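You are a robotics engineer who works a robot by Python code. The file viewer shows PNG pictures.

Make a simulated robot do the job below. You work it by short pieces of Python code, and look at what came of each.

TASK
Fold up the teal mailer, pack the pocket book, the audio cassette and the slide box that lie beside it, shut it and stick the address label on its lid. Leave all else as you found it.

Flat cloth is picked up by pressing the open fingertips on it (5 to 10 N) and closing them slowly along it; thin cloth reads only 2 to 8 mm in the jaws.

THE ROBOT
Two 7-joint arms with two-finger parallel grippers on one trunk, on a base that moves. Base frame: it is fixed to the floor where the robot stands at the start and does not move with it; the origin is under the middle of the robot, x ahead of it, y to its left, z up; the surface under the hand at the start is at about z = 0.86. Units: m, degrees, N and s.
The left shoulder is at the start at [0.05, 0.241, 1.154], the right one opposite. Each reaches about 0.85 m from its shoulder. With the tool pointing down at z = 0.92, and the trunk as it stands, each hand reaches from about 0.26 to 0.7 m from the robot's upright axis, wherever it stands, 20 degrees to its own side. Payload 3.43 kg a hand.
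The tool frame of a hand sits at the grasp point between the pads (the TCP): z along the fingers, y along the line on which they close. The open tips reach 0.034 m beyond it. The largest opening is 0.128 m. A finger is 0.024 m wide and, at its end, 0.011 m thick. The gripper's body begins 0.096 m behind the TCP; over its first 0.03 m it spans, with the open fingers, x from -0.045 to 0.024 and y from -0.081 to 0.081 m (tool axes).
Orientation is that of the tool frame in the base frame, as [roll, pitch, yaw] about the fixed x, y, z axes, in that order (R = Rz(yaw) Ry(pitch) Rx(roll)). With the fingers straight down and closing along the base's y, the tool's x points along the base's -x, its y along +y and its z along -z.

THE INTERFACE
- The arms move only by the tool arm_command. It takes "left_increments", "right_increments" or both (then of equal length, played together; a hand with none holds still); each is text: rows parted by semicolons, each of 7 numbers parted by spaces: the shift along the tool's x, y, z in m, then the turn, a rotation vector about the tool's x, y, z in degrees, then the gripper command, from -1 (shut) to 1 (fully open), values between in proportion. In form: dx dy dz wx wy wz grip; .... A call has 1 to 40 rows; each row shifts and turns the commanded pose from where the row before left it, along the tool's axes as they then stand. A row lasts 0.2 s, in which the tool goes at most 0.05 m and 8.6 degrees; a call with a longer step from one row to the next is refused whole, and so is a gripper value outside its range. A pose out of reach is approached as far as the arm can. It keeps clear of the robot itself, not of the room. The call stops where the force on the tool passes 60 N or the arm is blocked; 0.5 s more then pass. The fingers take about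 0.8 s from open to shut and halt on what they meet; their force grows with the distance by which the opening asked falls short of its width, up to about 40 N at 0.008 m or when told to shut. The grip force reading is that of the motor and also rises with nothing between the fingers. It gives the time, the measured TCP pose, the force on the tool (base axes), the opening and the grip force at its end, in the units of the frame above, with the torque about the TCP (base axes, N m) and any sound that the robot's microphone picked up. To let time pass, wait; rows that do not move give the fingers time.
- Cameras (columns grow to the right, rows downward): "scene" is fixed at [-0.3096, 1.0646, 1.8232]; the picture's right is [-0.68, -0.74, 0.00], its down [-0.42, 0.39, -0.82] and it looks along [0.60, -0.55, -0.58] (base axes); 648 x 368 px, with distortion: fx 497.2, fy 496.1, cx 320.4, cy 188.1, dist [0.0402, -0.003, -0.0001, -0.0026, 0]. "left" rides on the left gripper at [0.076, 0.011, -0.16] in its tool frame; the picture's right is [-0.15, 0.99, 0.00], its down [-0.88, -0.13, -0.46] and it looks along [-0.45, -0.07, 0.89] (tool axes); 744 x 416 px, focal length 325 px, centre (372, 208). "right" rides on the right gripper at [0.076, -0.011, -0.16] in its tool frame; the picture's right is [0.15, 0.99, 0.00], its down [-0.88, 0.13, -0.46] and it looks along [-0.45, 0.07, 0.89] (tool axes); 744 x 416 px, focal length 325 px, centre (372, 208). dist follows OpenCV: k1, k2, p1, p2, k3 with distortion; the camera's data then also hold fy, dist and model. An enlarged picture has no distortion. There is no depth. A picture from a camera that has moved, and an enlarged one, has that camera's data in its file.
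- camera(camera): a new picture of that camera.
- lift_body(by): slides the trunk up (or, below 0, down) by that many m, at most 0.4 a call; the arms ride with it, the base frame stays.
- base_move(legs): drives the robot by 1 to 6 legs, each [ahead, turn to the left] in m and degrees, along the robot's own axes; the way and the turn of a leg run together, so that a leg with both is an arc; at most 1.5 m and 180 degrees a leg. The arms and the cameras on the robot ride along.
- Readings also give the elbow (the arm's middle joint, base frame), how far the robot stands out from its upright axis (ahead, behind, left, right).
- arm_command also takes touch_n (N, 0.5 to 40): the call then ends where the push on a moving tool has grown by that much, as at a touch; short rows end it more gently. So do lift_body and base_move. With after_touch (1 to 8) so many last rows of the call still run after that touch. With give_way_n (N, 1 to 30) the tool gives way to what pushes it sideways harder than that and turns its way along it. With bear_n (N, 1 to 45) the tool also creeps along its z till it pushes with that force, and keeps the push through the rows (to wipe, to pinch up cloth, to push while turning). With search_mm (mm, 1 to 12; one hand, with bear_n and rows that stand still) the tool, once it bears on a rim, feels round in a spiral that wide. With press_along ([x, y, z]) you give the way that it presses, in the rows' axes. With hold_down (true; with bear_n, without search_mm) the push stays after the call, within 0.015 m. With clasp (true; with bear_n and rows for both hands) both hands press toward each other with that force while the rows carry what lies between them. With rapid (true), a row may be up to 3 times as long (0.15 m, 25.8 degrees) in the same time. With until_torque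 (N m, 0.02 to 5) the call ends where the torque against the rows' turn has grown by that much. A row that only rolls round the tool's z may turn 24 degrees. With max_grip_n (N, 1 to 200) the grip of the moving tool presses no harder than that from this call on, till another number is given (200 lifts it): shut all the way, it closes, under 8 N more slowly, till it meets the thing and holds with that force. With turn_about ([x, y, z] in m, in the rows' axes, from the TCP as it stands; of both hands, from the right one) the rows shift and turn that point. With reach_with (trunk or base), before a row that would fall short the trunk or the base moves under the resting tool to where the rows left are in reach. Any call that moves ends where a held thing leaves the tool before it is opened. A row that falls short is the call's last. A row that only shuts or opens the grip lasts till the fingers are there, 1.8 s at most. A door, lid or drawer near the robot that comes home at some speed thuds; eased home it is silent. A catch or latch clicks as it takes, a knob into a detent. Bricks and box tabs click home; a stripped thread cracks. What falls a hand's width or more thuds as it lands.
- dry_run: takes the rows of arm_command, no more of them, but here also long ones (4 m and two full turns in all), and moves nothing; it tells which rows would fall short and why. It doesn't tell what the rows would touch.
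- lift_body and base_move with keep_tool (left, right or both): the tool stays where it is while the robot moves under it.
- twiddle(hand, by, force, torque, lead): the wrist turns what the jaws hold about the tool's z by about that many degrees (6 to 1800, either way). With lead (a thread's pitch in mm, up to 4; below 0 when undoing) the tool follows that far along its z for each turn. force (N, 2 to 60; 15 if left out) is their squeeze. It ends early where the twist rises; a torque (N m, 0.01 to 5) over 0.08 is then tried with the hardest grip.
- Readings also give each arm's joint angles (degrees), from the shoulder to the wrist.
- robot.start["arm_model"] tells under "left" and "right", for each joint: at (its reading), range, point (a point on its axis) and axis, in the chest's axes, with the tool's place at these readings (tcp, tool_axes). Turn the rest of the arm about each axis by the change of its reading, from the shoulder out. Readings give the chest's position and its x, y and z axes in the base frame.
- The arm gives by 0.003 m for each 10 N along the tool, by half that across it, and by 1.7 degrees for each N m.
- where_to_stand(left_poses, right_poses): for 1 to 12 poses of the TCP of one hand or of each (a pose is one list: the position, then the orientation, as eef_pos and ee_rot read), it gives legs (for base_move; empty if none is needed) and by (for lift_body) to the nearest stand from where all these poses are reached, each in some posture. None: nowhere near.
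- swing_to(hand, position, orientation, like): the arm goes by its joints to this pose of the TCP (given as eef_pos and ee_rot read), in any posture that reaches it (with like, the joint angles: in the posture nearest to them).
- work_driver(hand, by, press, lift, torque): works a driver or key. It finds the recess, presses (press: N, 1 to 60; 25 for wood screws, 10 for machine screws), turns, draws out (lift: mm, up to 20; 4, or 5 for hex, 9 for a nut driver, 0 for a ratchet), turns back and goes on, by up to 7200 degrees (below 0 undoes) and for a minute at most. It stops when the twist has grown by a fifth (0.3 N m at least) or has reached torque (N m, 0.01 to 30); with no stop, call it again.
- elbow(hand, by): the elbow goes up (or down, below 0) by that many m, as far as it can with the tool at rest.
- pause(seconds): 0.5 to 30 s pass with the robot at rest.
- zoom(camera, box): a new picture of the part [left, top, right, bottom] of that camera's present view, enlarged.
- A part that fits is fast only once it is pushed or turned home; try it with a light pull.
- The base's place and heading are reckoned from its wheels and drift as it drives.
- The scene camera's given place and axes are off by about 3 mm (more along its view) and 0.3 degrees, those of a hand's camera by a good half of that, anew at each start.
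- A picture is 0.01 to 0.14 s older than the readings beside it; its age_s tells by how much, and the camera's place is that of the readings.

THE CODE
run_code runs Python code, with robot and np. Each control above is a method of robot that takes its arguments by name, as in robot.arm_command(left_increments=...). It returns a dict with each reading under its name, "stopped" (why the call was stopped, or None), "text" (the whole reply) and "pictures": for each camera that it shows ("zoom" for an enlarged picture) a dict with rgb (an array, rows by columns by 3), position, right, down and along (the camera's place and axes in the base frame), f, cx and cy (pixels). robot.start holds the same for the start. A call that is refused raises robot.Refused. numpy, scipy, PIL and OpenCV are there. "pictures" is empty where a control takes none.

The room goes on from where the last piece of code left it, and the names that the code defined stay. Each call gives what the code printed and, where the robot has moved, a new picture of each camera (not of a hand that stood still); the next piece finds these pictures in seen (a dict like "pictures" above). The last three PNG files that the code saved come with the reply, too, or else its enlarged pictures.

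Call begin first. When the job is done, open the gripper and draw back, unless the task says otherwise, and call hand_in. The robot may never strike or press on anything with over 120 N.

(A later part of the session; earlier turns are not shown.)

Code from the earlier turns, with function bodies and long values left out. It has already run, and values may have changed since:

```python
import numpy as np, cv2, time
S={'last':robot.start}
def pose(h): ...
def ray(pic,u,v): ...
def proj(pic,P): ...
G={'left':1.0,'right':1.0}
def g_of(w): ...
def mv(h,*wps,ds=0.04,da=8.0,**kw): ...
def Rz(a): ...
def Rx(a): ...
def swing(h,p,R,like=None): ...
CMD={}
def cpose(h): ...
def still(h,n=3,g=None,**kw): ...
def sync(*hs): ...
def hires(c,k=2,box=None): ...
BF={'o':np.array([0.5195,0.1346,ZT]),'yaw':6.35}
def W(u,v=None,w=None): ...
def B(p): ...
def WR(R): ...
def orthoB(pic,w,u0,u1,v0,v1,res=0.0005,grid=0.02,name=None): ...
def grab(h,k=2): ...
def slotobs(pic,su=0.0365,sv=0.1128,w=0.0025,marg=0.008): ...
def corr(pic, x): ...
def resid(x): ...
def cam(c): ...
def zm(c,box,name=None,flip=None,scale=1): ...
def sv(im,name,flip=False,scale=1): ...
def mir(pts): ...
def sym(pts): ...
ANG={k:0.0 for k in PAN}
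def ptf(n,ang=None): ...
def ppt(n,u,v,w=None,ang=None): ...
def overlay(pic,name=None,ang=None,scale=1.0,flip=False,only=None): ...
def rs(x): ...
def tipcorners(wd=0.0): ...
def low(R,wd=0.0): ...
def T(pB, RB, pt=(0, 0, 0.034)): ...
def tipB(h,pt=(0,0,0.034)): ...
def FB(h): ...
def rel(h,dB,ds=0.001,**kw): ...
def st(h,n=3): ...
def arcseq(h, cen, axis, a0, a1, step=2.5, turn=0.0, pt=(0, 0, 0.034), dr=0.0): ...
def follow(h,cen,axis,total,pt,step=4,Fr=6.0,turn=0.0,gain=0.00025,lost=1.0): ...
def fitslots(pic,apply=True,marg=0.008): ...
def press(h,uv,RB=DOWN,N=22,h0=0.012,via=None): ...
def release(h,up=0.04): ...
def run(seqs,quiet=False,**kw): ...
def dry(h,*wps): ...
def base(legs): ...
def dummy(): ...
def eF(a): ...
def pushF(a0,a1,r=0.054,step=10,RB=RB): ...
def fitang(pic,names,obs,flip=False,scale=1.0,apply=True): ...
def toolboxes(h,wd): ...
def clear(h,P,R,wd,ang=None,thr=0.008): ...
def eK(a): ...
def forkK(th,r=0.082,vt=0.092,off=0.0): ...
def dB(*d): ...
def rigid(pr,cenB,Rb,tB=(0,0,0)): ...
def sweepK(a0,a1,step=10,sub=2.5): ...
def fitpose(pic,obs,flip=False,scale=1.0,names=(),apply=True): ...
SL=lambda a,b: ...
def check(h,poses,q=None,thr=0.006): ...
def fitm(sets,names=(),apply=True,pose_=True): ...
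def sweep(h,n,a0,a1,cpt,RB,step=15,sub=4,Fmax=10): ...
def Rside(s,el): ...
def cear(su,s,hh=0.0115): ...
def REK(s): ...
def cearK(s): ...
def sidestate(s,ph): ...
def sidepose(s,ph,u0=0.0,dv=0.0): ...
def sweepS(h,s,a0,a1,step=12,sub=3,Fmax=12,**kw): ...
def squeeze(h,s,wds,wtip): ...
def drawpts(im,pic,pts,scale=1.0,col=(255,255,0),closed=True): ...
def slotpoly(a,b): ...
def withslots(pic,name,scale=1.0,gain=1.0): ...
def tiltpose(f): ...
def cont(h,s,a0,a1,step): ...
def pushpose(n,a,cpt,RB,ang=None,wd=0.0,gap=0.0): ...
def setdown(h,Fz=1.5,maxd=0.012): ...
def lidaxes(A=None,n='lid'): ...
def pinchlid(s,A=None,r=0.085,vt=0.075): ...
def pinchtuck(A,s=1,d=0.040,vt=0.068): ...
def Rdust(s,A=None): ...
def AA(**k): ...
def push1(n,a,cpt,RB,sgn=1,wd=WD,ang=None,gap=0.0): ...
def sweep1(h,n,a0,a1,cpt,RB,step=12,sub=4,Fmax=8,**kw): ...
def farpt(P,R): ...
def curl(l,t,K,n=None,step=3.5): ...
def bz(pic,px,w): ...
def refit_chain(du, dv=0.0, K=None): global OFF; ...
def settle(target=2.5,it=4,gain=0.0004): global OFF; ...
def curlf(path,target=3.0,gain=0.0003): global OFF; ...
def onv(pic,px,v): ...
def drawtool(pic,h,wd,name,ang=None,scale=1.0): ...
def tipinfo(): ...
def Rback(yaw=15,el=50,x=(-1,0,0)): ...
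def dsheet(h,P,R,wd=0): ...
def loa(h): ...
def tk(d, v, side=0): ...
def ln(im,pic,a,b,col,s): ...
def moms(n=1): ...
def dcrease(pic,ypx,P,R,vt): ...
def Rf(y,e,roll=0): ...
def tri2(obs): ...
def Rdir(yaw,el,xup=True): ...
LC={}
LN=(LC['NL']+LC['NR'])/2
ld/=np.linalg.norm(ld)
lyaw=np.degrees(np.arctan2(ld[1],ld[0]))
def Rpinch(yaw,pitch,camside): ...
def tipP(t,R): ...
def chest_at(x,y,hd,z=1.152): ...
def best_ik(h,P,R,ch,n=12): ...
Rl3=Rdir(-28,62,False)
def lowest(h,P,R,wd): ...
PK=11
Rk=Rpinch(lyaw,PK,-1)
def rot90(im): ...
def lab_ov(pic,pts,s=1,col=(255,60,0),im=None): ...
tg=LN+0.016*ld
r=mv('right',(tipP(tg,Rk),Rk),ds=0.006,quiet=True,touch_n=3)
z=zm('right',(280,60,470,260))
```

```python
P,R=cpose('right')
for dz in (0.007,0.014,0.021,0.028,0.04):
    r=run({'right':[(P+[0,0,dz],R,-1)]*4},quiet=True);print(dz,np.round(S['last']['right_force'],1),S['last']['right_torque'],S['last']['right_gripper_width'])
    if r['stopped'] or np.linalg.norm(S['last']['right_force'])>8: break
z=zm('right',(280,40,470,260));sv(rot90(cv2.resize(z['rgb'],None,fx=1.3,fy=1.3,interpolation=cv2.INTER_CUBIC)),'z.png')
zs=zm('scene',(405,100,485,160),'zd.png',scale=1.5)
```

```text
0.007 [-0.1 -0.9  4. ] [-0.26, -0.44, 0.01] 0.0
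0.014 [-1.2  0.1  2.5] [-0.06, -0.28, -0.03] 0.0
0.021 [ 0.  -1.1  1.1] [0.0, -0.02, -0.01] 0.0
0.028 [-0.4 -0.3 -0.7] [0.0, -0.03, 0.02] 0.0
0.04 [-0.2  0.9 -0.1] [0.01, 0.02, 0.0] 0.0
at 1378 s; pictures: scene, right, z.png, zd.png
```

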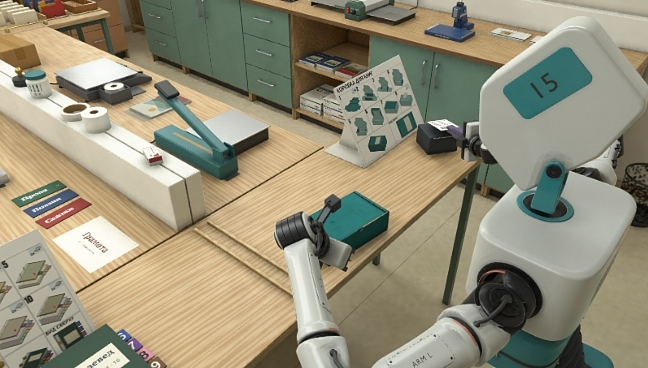

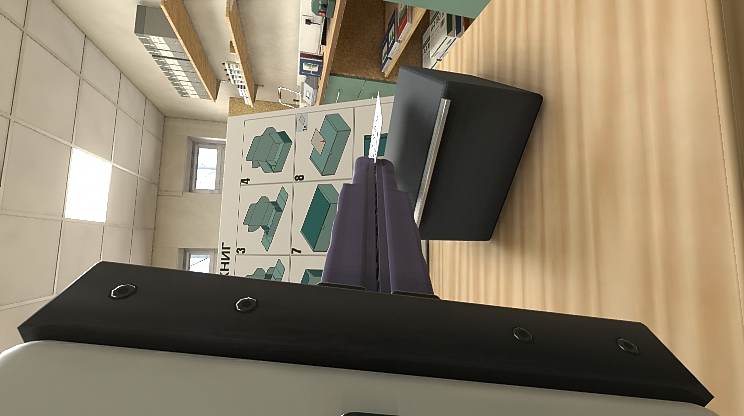

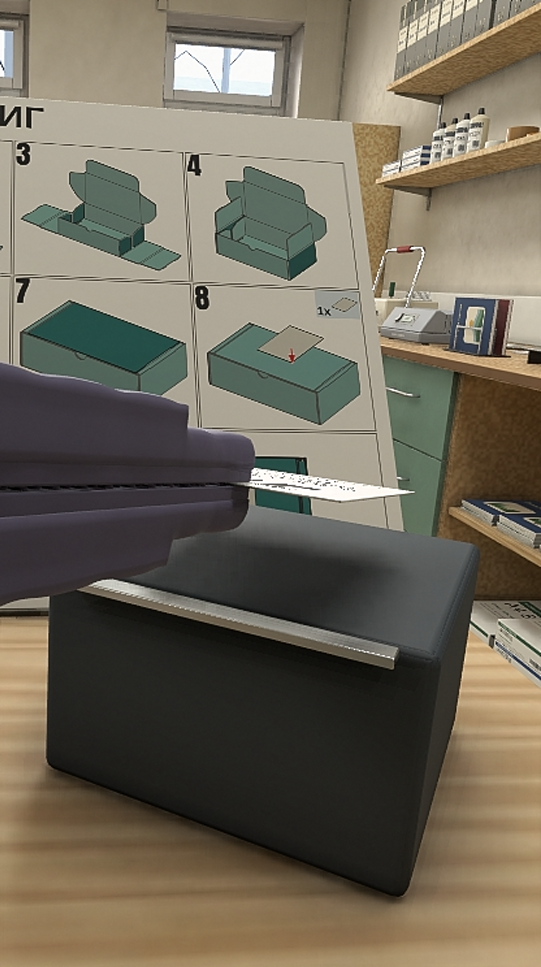

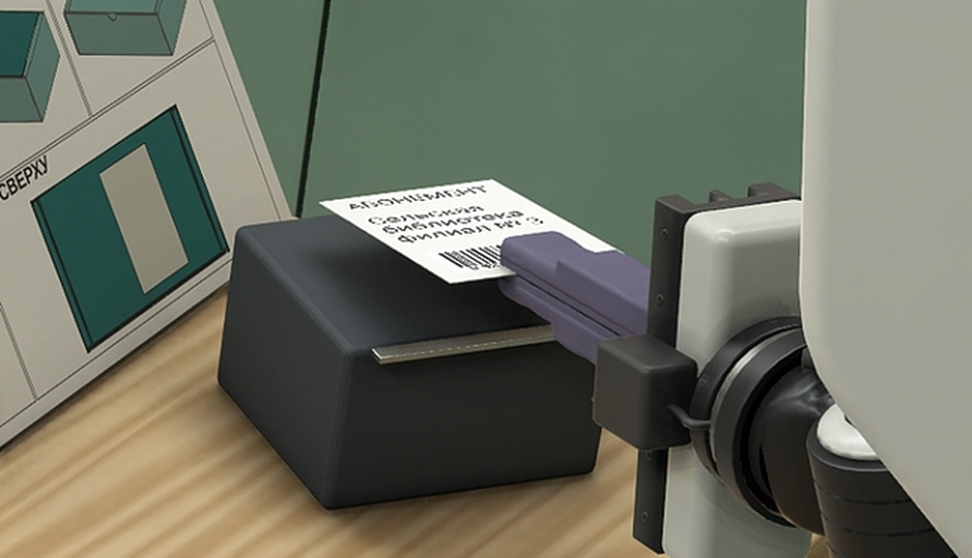

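```python
def ontool(pic,px,s=1,h='right'):
    P,R=pose(h);o,d=ray(pic,px[0]/s,px[1]/s);o=(o-P)@R;d=d@R;return o-d*o[1]/d[1]
for nm,px in (('NL',(449,284)),('FL',(319,201)),('FR',(494,179))): print(nm,ontool(zs,px,1.5).round(4))
RPl=Rpinch(BF['yaw'],9,-1)
P,R=cpose('right')
wps=[(P+[0,0,0.04],R),(np.array([0.46,-0.15,1.03]),Rpinch(-20,10,-1)),(np.array([0.42,0.05,1.02]),Rpinch(-8,10,-1)),(tipP(W(-0.041,-0.02,0.125),RPl),RPl)]
r=dry('right',*wps,(tipP(W(-0.041,-0.02,0.083),RPl),RPl),(tipP(W(-0.075,-0.02,0.088),RPl),RPl))
print(lowest('right',tipP(W(-0.041,-0.02,0.083),RPl),RPl,0.0))
check('right',[(str(i),w,0,ANG) for i,w in enumerate(wps)]+[('dn',(tipP(W(-0.041,-0.02,0.084),RPl),RPl),0,ANG)],thr=0.006)
print(pose('left')[0])
```

```text
NL [-0.0393  0.      0.0181]
FL [-0.0365  0.      0.1355]
FR [0.0399 0.     0.1337]
every row is in reach
{'tip+': 0.072, 'tip-': 0.083, 'fin+': 0.074, 'fin-': 0.09, 'body': 0.023, 'wrist': 0.067, 'cam': 0.1}
0 [ 53.  88. -68. 105.  -3. -50.  10.]  {}
1 [ 53.  79. -69. 131.  -7. -77.   5.]  {}
2 [ 53.  48. -75. 137. -17. -99.  -7.]  {}
3 [  53.   15.  -84.  118.  -28. -108.  -10.]  {}
dn [  50.   16.  -88.  114.  -31. -104.   -5.]  {'tip+/F': 5.6, 'tip+/lid': 4.3}
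[0.2506 0.4916 1.0774]
at 1378 s; pictures: scene
```

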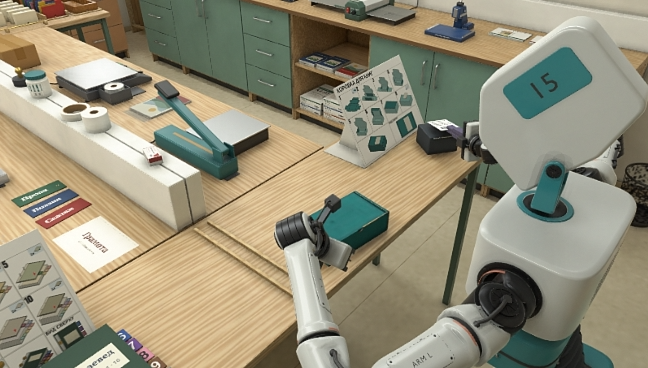

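```python
RLv=Rdir(BF['yaw']-80,50)
wl=(np.array([0.49,0.37,1.04]),RLv)
r=dry('left',wl,(tipP(W(0.045,-0.02,0.085),RLv),RLv))
if 'every row is in reach' in r['text']:
    mv('left',wl,ds=0.03,quiet=True)
    r=mv('right',*wps,ds=0.025,da=5,quiet=True);still('right',3)
    pl=hires('left',2,box=(150,0,600,300));overlay(pl,'ov_l.png',only=['lid','SL','SR','F','K'])
    zs=zm('scene',(290,170,410,270));overlay(zs,'zs.png',scale=2,only=['lid','SL','SR','F','K'])
```

```text
every row is in reach
t=1386.9 stop=None
 right p=[0.3945, 0.2295, 0.9903] r=[-99.6, -0.1, -92.3] F=[0.1, 0.0, 0.0] T=[0.01, -0.01, -0.04] w=0.0000 gf=33.6 q=[  54   15  -84  119  -26 -108  -10]
at 1387 s; pictures: scene, right, left, ov_l.png, zs.png
```

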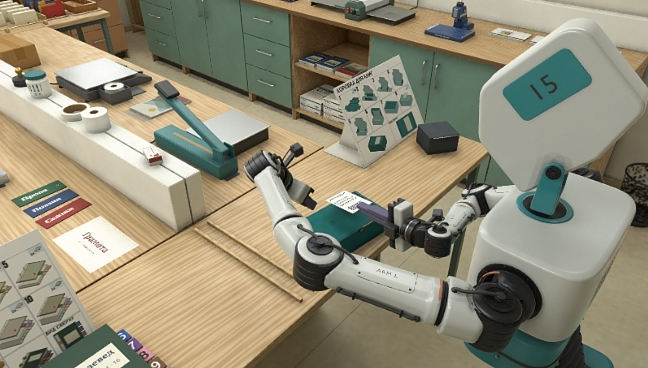

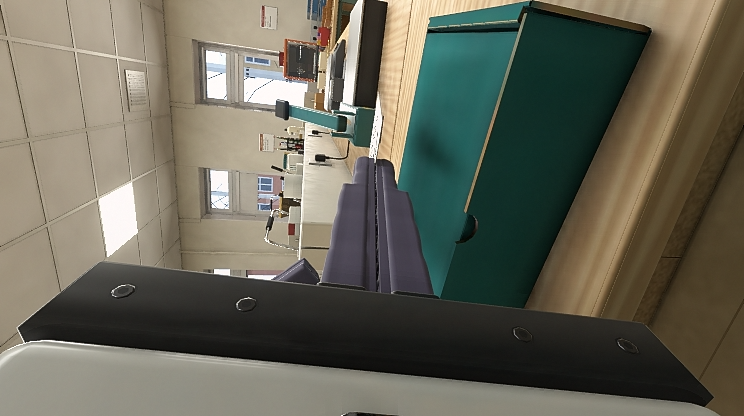

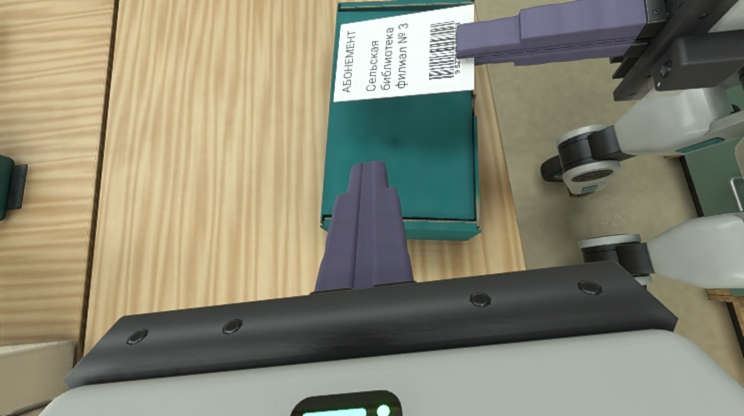

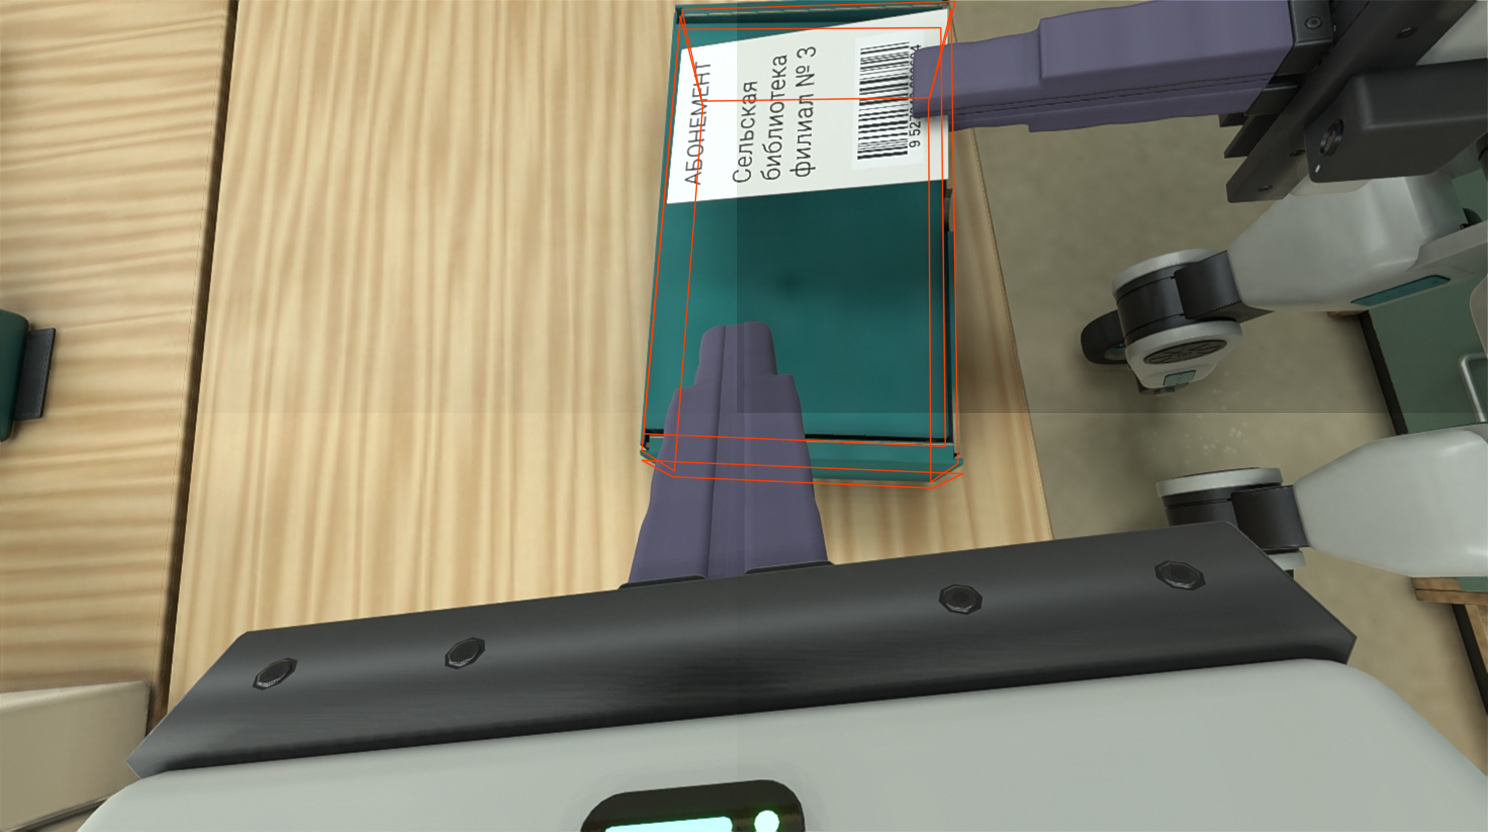

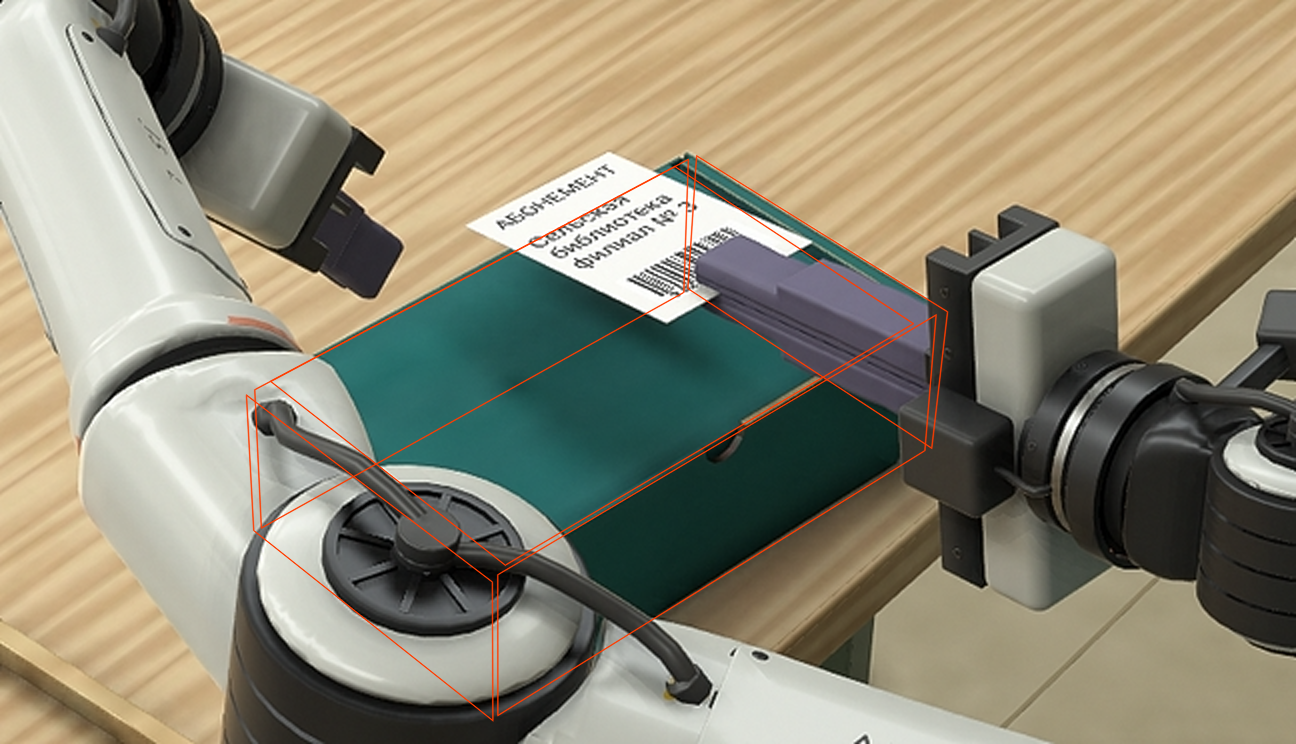

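```python
Ll={nm:ontool(pl,px) for nm,px in (('NL',(948,179)),('FL',(667,204)),('FR',(682,49)),('NR',(948,9)))}
Ls={nm:ontool(zs,px,2) for nm,px in (('NL',(667,323)),('FL',(467,226)),('FR',(610,152)),('NR',(812,242)))}
for L in (Ll,Ls):
    print({k:v[[0,2]].round(4).tolist() for k,v in L.items()})
    cen=np.mean(list(L.values()),0);a=(L['FL']+L['FR']-L['NL']-L['NR'])/2;b=(L['NR']+L['FR']-L['NL']-L['FL'])/2
    print(' centre',cen.round(4),'skew long',np.degrees(np.arctan2(a[0],a[2])).round(2),'skew short',np.degrees(np.arctan2(-b[2],b[0])).round(2),'size',np.linalg.norm(a).round(4),np.linalg.norm(b).round(4))
# the fingertip as the left camera sees it, for the bias
P,R=pose('right');print('tip corners px',proj(pl,np.array([P+R@[x,-0.011,0.034] for x in (-0.012,0.012)])).round(0),proj(zs,np.array([P+R@[x,-0.011,0.034] for x in (-0.012,0.012)])).round(0)*2)
print('box by left cam',[bz(pl,px,0.071).round(4) for px in ((641,453),(963,461),(677,6),(955,2))])
pr=hires('right',2);overlay(pr,'ov_r.png',only=['lid','SL','SR','F','K'])
```

```text
{'NL': [-0.0357, 0.0224], 'FL': [-0.0354, 0.1372], 'FR': [0.0418, 0.1366], 'NR': [0.0408, 0.0218]}
 centre [ 0.0029 -0.      0.0795] skew long 0.31 skew short 0.44 size 0.1148 0.0768
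{'NL': [-0.0402, 0.0227], 'FL': [-0.0389, 0.1365], 'FR': [0.0371, 0.1362], 'NR': [0.0356, 0.0225]}
 centre [-0.0016  0.      0.0795] skew long 0.67 skew short 0.18 size 0.1138 0.0759
tip corners px [[917. 109.]
 [917.  55.]] [[698. 258.]
 [744. 232.]]
box by left cam [array([0.0709, 0.117 , 0.071 ]), array([-0.0703,  0.1148,  0.071 ]), array([ 0.0729, -0.122 ,  0.071 ]), array([-0.0701, -0.1193,  0.071 ])]
at 1387 s; pictures: ov_r.png
```

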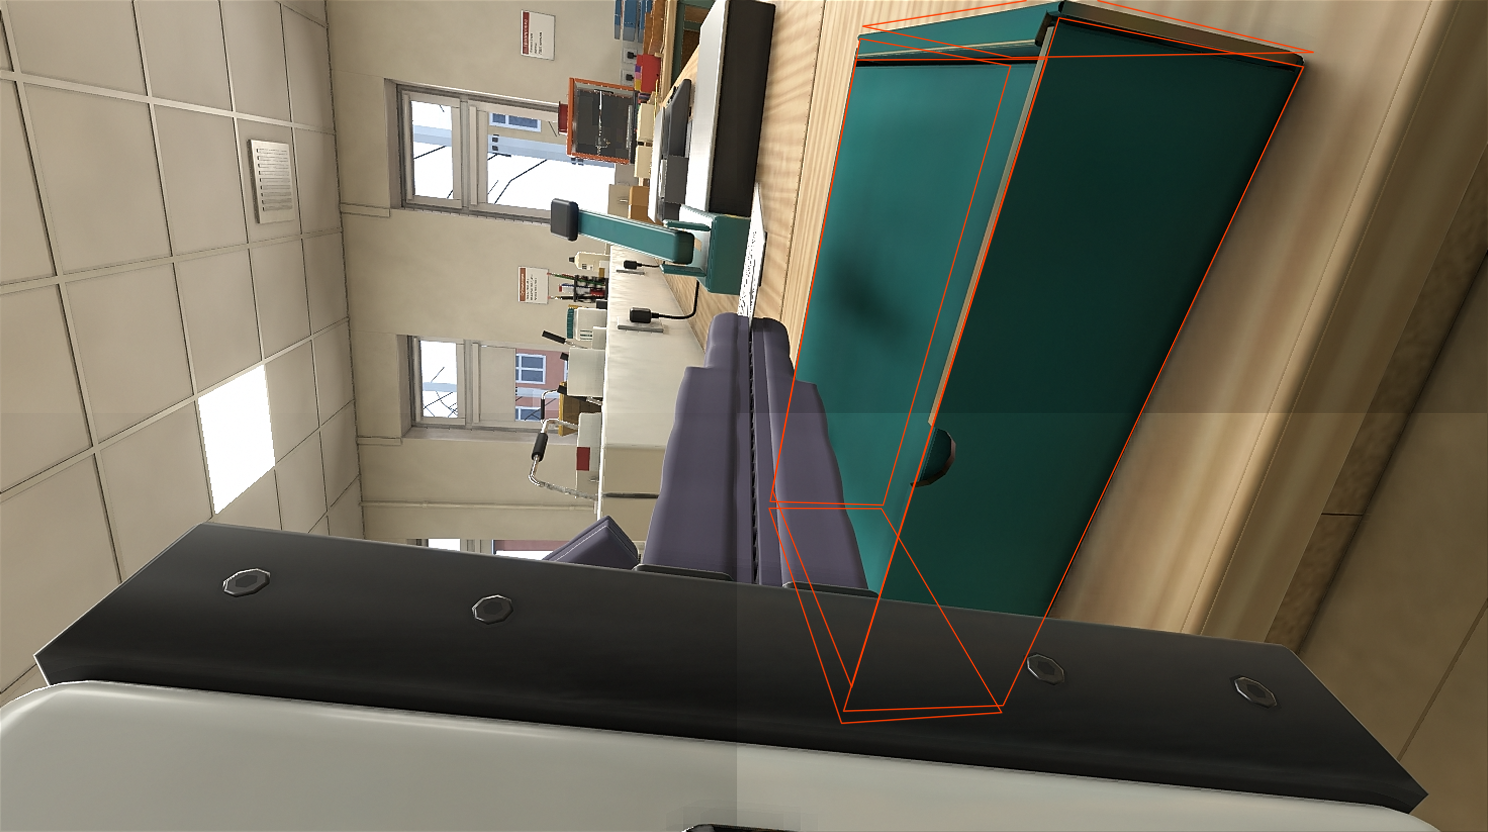

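```python
FE=np.array([0.0009,0,0.1368])
RPl=Rpinch(BF['yaw']+0.6,6,-1)
def labpose(w,u=0.0575,v=-0.020): return (W(u,v,w)-RPl@FE,RPl)
mv('right',labpose(0.092),labpose(0.079),ds=0.008,da=2,quiet=True);run({'right':[labpose(0.079)+(-1,)]*4},quiet=True)
def feB(): P,R=pose('right');return B(P+R@FE)
print(feB().round(4))
pl=hires('left',2,box=(150,0,600,300));overlay(pl,'ov_l.png',only=['lid'])
z=zm('right',(300,20,500,260));sv(rot90(cv2.resize(z['rgb'],None,fx=1.3,fy=1.3,interpolation=cv2.INTER_CUBIC)),'z.png')
```

```text
[ 0.0566 -0.0199  0.0779]
at 1389 s; pictures: scene, right, ov_l.png, z.png
```

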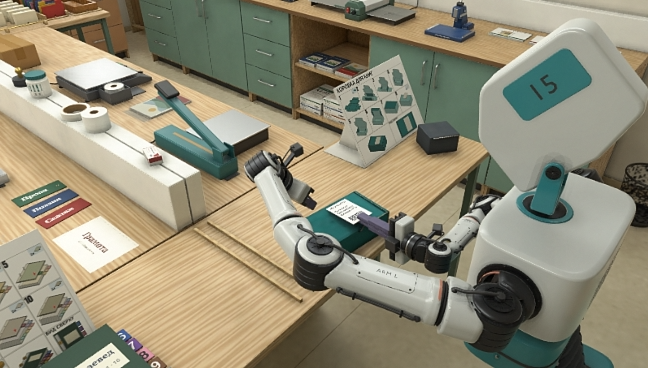

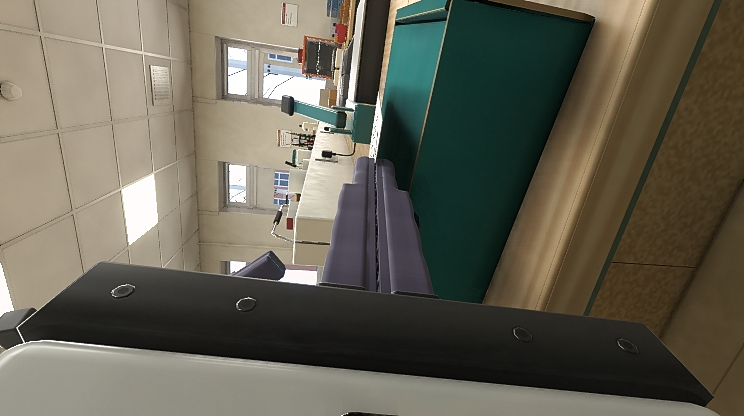

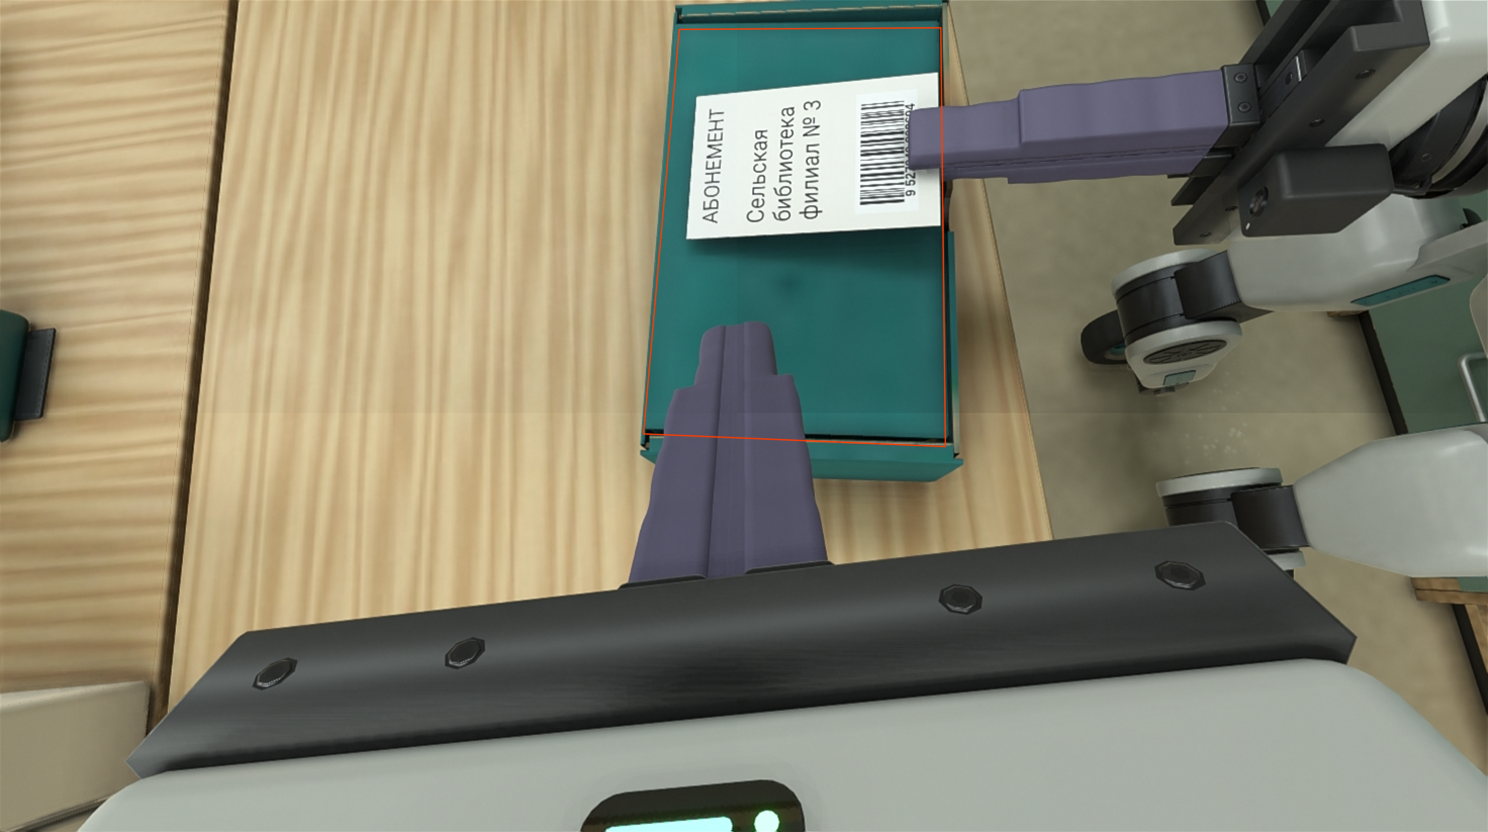

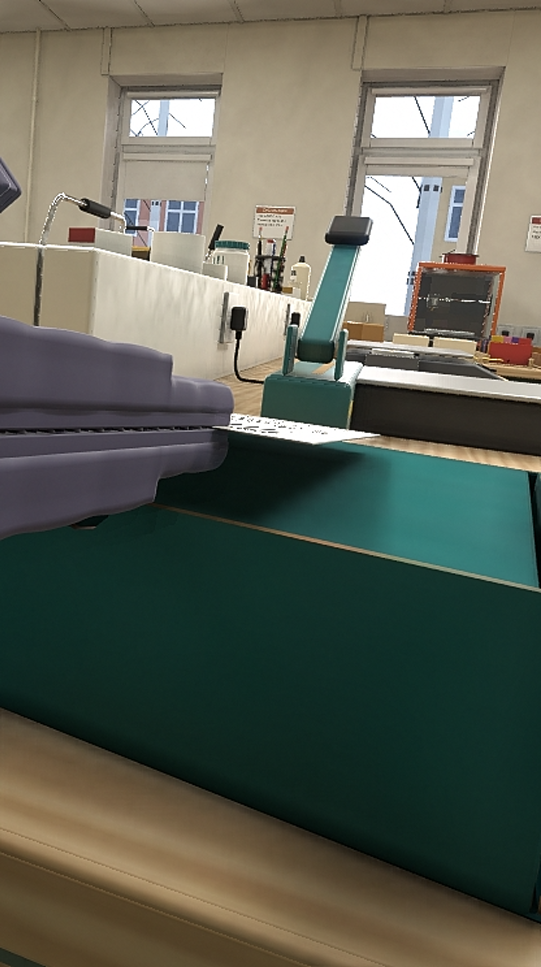

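```python
for w in (0.0765,0.0745,0.073,0.072,0.071,0.070,0.069):
    r=run({'right':[labpose(w,0.059)+(-1,)]*4},quiet=True)
    Tq=Rz(-BF['yaw'])@np.array(S['last']['right_torque']);print(w,feB().round(4),FB('right').round(1),Tq.round(2),r['stopped'])
    if r['stopped'] or abs(Tq[1])>0.08 or FB('right')[2]>1.8: break
WL=w
pl=hires('left',2,box=(150,0,600,300));sv(pl['rgb'][0:520,560:1100],'l.png',scale=1.5)
z=zm('right',(340,60,440,200));sv(rot90(cv2.resize(z['rgb'],None,fx=1.3,fy=1.3,interpolation=cv2.INTER_CUBIC)),'z.png')
print([bz(pl,px,0.072).round(4) for px in ((688,243),(698,100))])
```

```text
0.0765 [ 0.0586 -0.02    0.0763] [ 0.1 -0.5 -0.1] [ 0.02 -0.01  0.03] None
0.0745 [ 0.0582 -0.0202  0.0737] [-0.1 -0.5 -0.6] [ 0.06 -0.02  0.01] None
0.073 [ 0.0581 -0.0211  0.0717] [-0.3 -0.1  0. ] [-0.02 -0.    0.03] None
0.072 [ 0.0581 -0.0213  0.0709] [0.9 0.2 0.2] [ 0.03 -0.06 -0.01] None
0.071 [ 0.0571 -0.0205  0.0707] [ 0.1 -0.5  1.7] [ 0.02 -0.13  0.04] None
[array([0.0567, 0.0144, 0.072 ]), array([ 0.0574, -0.0642,  0.072 ])]
at 1394 s; pictures: scene, right, l.png, z.png
```

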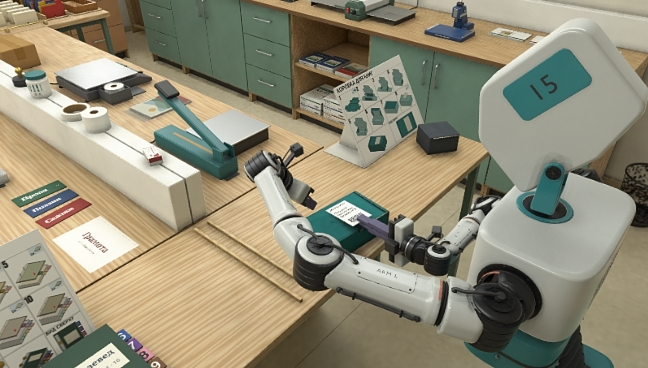

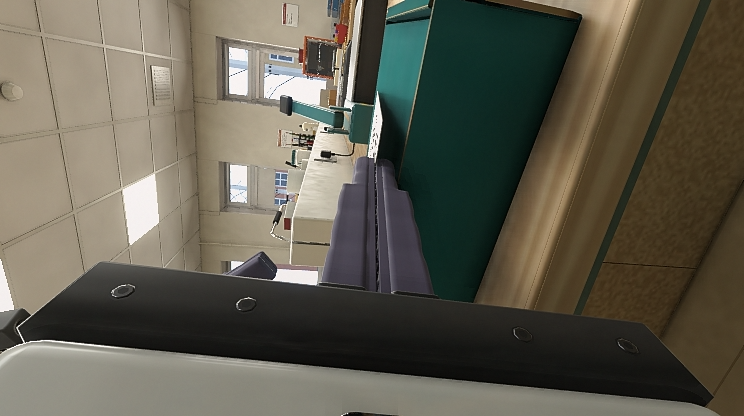

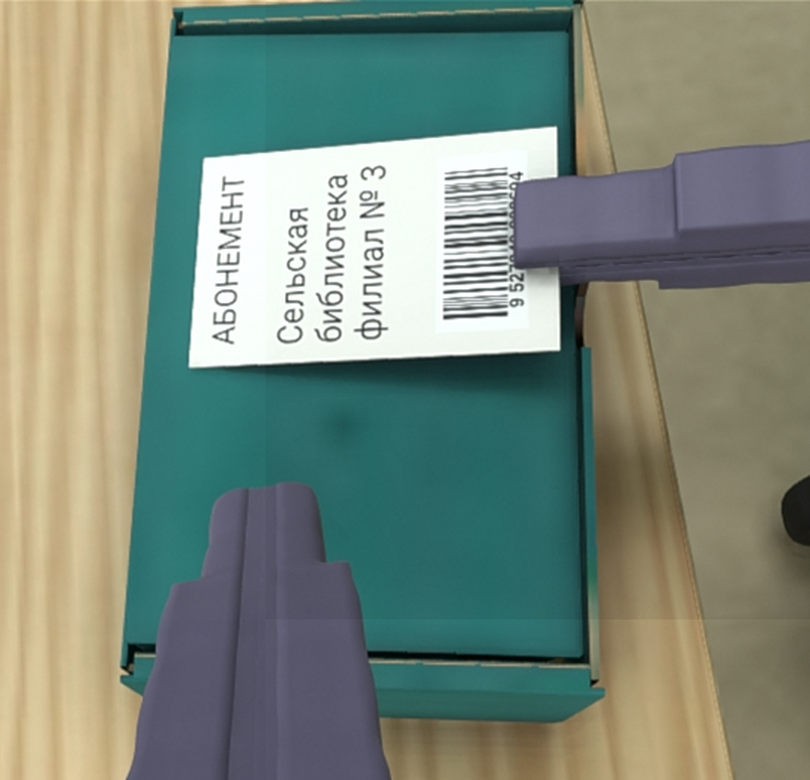

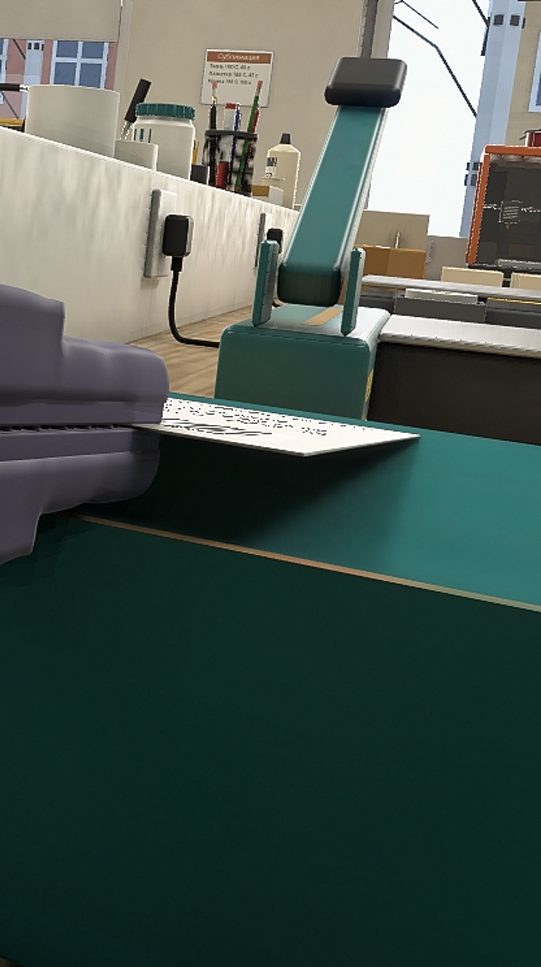

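```python
def lpose(u,v,w,R=None):
    R=RLv if R is None else R
    return (W(u,v,w)-R@[-0.012,0,0.034],R)
r=dry('left',lpose(0.055,-0.018,0.11),lpose(0.055,-0.018,0.072))
mv('left',lpose(0.055,-0.005,0.115),lpose(0.055,-0.018,0.082),ds=0.015,quiet=True)
for w in (0.078,0.076,0.0745,0.073,0.0715,0.070,0.0685,0.067):
    r=run({'left':[lpose(0.055,-0.018,w)+(-1,)]*4},quiet=True)
    print(w,tipB('left',(-0.012,0,0.034)).round(4),FB('left').round(1),FB('right').round(1),r['stopped'])
    if r['stopped'] or FB('left')[2]>3.5: break
loa('left')
pl=hires('left',2,box=(150,0,600,300));sv(pl['rgb'][100:560,560:1200],'l.png',scale=1.5)
z=zm('right',(340,60,440,200));sv(rot90(cv2.resize(z['rgb'],None,fx=1.3,fy=1.3,interpolation=cv2.INTER_CUBIC)),'z.png')
```

```text
every row is in reach
0.078 [ 0.0558 -0.0182  0.0791] [-0.1  0.6  0.5] [-0.6 -0.6  0.8] None
0.076 [ 0.0545 -0.0174  0.0772] [-0.4 -0.   0.4] [-0.6 -0.   0.2] None
0.0745 [ 0.055  -0.0181  0.076 ] [-0.1 -0.3  1.1] [-0.   0.6  1.1] None
0.073 [ 0.0548 -0.0178  0.0745] [-0.6  0.4 -0.9] [-0.2  0.1  0.2] None
0.0715 [ 0.0543 -0.0195  0.0717] [-0.3 -0.   0.6] [0.2 0.9 0.7] None
0.07 [ 0.0543 -0.0194  0.0716] [-0.6 -0.5  2.9] [0.2 0.7 1.4] None
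0.0685 [ 0.0543 -0.0193  0.0715] [-1.1 -1.   5. ] [ 1.  -0.4 -0.1] None
left F [-1.1 -1.   5. ] T [-0.04  0.06  0.  ] line through [ 0.041 -0.014  0.101] TCP [ 0.052 -0.007  0.105]
at 1404 s; pictures: scene, left, l.png, z.png
```

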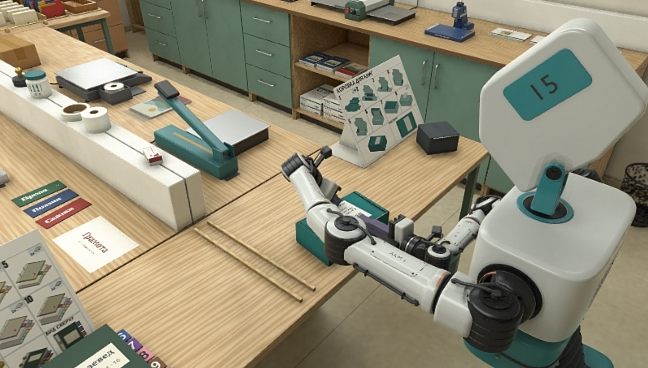

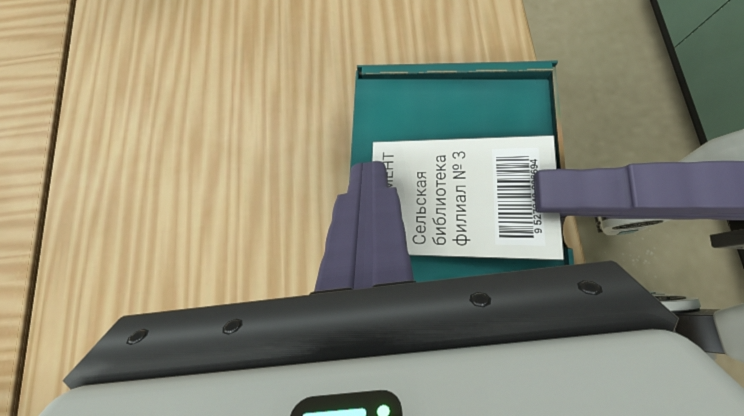

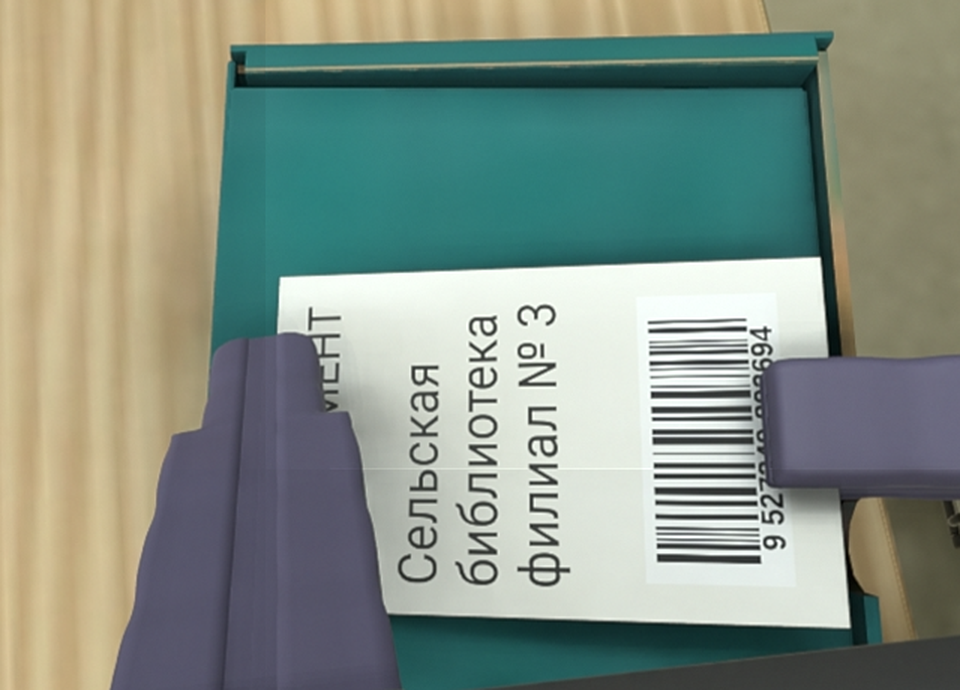

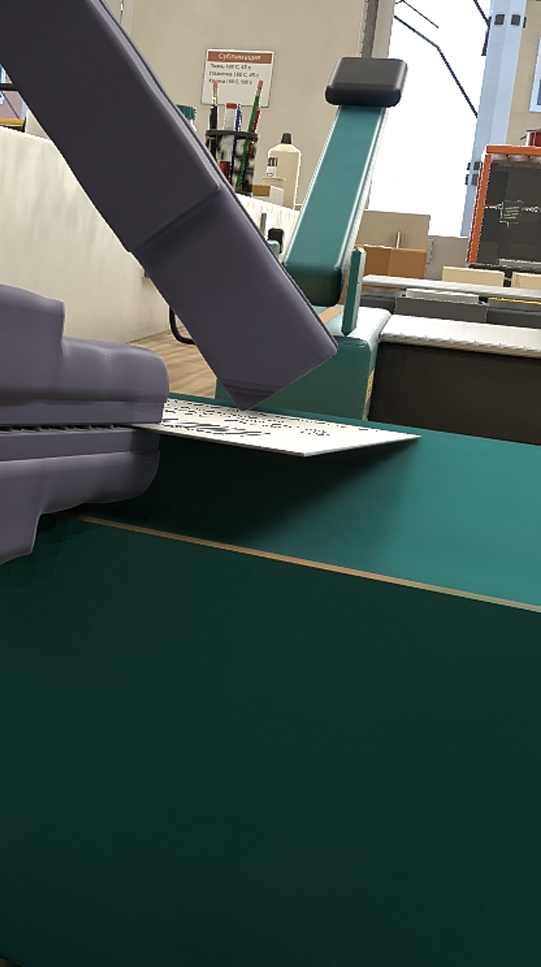

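```python
P,R=cpose('right')
P1=P+[0,0,0.0015]
r=run({'right':[(P,R,g_of(0.005))]*2+[(P1,R,g_of(0.005))]*5},quiet=True);st('right');st('left')
z=zm('right',(340,60,440,200));sv(rot90(cv2.resize(z['rgb'],None,fx=1.3,fy=1.3,interpolation=cv2.INTER_CUBIC)),'z0.png')
for du in (0.004,0.008,0.012,0.016,0.022,0.032):
    r=run({'right':[(P1+dB(-du,0,0),R,G['right'])]*3},quiet=True);print(du,FB('right').round(1),FB('left').round(1),r['stopped'])
    if r['stopped'] or np.linalg.norm(FB('right'))>4: break
pl=hires('left',2,box=(150,0,600,300));sv(pl['rgb'][100:560,560:1200],'l.png',scale=1.5)
z=zm('right',(340,60,440,200));sv(rot90(cv2.resize(z['rgb'],None,fx=1.3,fy=1.3,interpolation=cv2.INTER_CUBIC)),'z.png')
```

```text
right tip [-0.0442 -0.0197  0.0832] F [ 0.3 -0.3  0.4] T [-0.06, 0.02, -0.02] w 0.0039
left tip [ 0.056  -0.0282  0.0792] F [-0.1  0.5  4.9] T [-0.05, 0.05, 0.02] w 0.0
0.004 [ 0.2 -0.3 -0.1] [-0.6 -0.2  4.5] None
0.008 [ 1.   0.5 -0.5] [-0.8  0.1  5.6] None
0.012 [1.1 0.6 1. ] [-1.1  0.6  5.2] None
0.016 [ 1.  -0.5  1.2] [-0.7  0.4  5. ] None
0.022 [ 2.3 -0.2  1.8] [-0.2  0.5  4.4] None
0.032 [2.4 0.2 2. ] [-0.3  0.2  4. ] None
at 1412 s; pictures: scene, right, z0.png, l.png, z.png
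```

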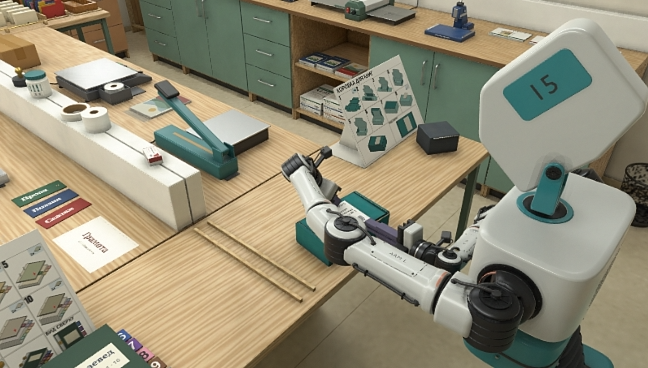

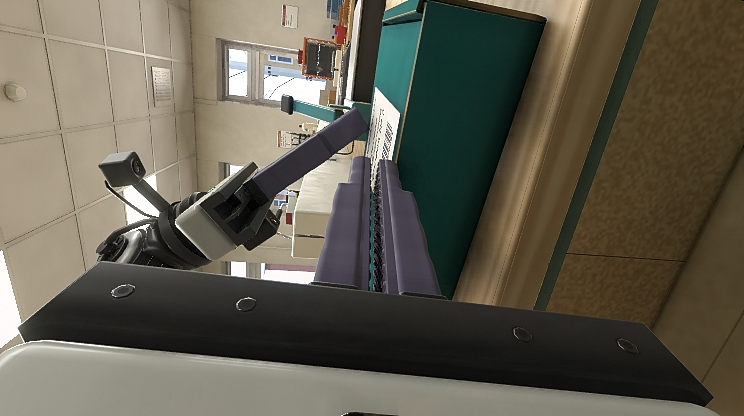

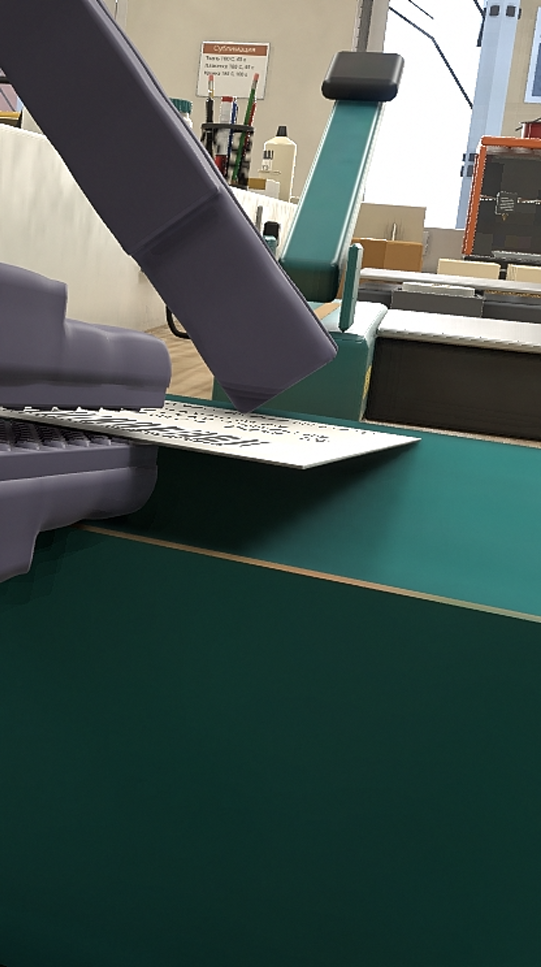

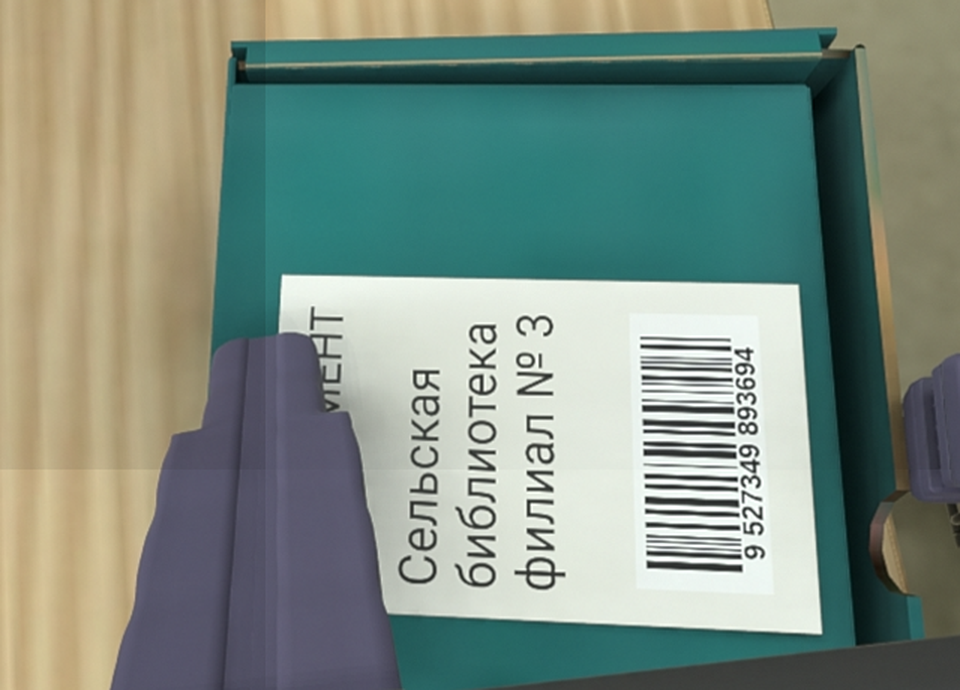

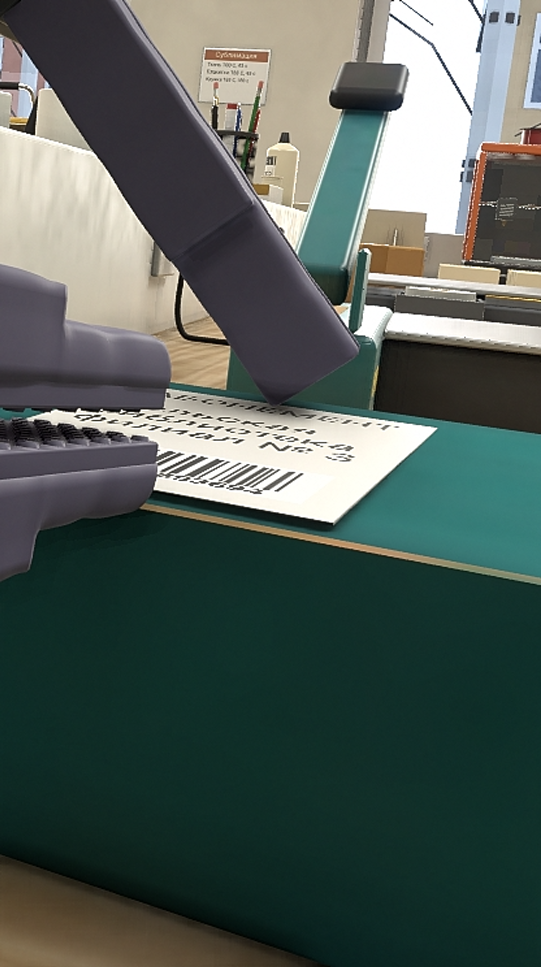

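```python
P,R=cpose('right')
mv('right',(P+dB(0.004,0,0.012),R),(P+dB(-0.03,0,0.02),R),ds=0.006,quiet=True);st('right')
# press the pinned spot harder, then press the label at several more spots
def presslab(u,v,N=9,hold=5,R=None):
    w0=0.0712-(0.055-u)*0.036
    mv('left',lpose(u,v,w0+0.012,R),lpose(u,v,w0+0.003,R),ds=0.012,quiet=True)
    w=w0+0.001
    for i in range(10):
        r=run({'left':[lpose(u,v,w,R)+(-1,)]*4},quiet=True);f=FB('left')[2]
        if r['stopped'] or f>N-1: break
        w-=np.clip((N-f)*0.0004,0.0005,0.0025)
    run({'left':[lpose(u,v,w,R)+(-1,)]*hold},quiet=True)
    print('press',u,v,tipB('left',(-0.012,0,0.034)).round(4),FB('left').round(1))
    return w0
def liftlab(dz=0.012):
    P,R=pose('left');CMD['left']=None;mv('left',(P+[0,0,dz],R),ds=0.006,quiet=True)
run({'left':[lpose(0.055,-0.018,0.066)+(-1,)]*8},quiet=True);print(FB('left').round(1))
liftlab()
w0=presslab(0.0,-0.02,10);liftlab()
pl=hires('left',2);sv(pl['rgb'][0:640,400:1200],'l.png',scale=1.3)
z=zm('right',(330,40,450,220));sv(rot90(cv2.resize(z['rgb'],None,fx=1.3,fy=1.3,interpolation=cv2.INTER_CUBIC)),'z.png')
```

```text
right tip [-0.1048 -0.0184  0.1027] F [-0.4 -0.  -0.5] T [-0.04, -0.02, 0.01] w 0.0041
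[-1.3  1.8  8.2]
press 0.0 -0.02 [ 0.0005 -0.0213  0.0696] [-1.2  1.1  9.4]
at 1424 s; pictures: scene, right, left, l.png, z.png
```

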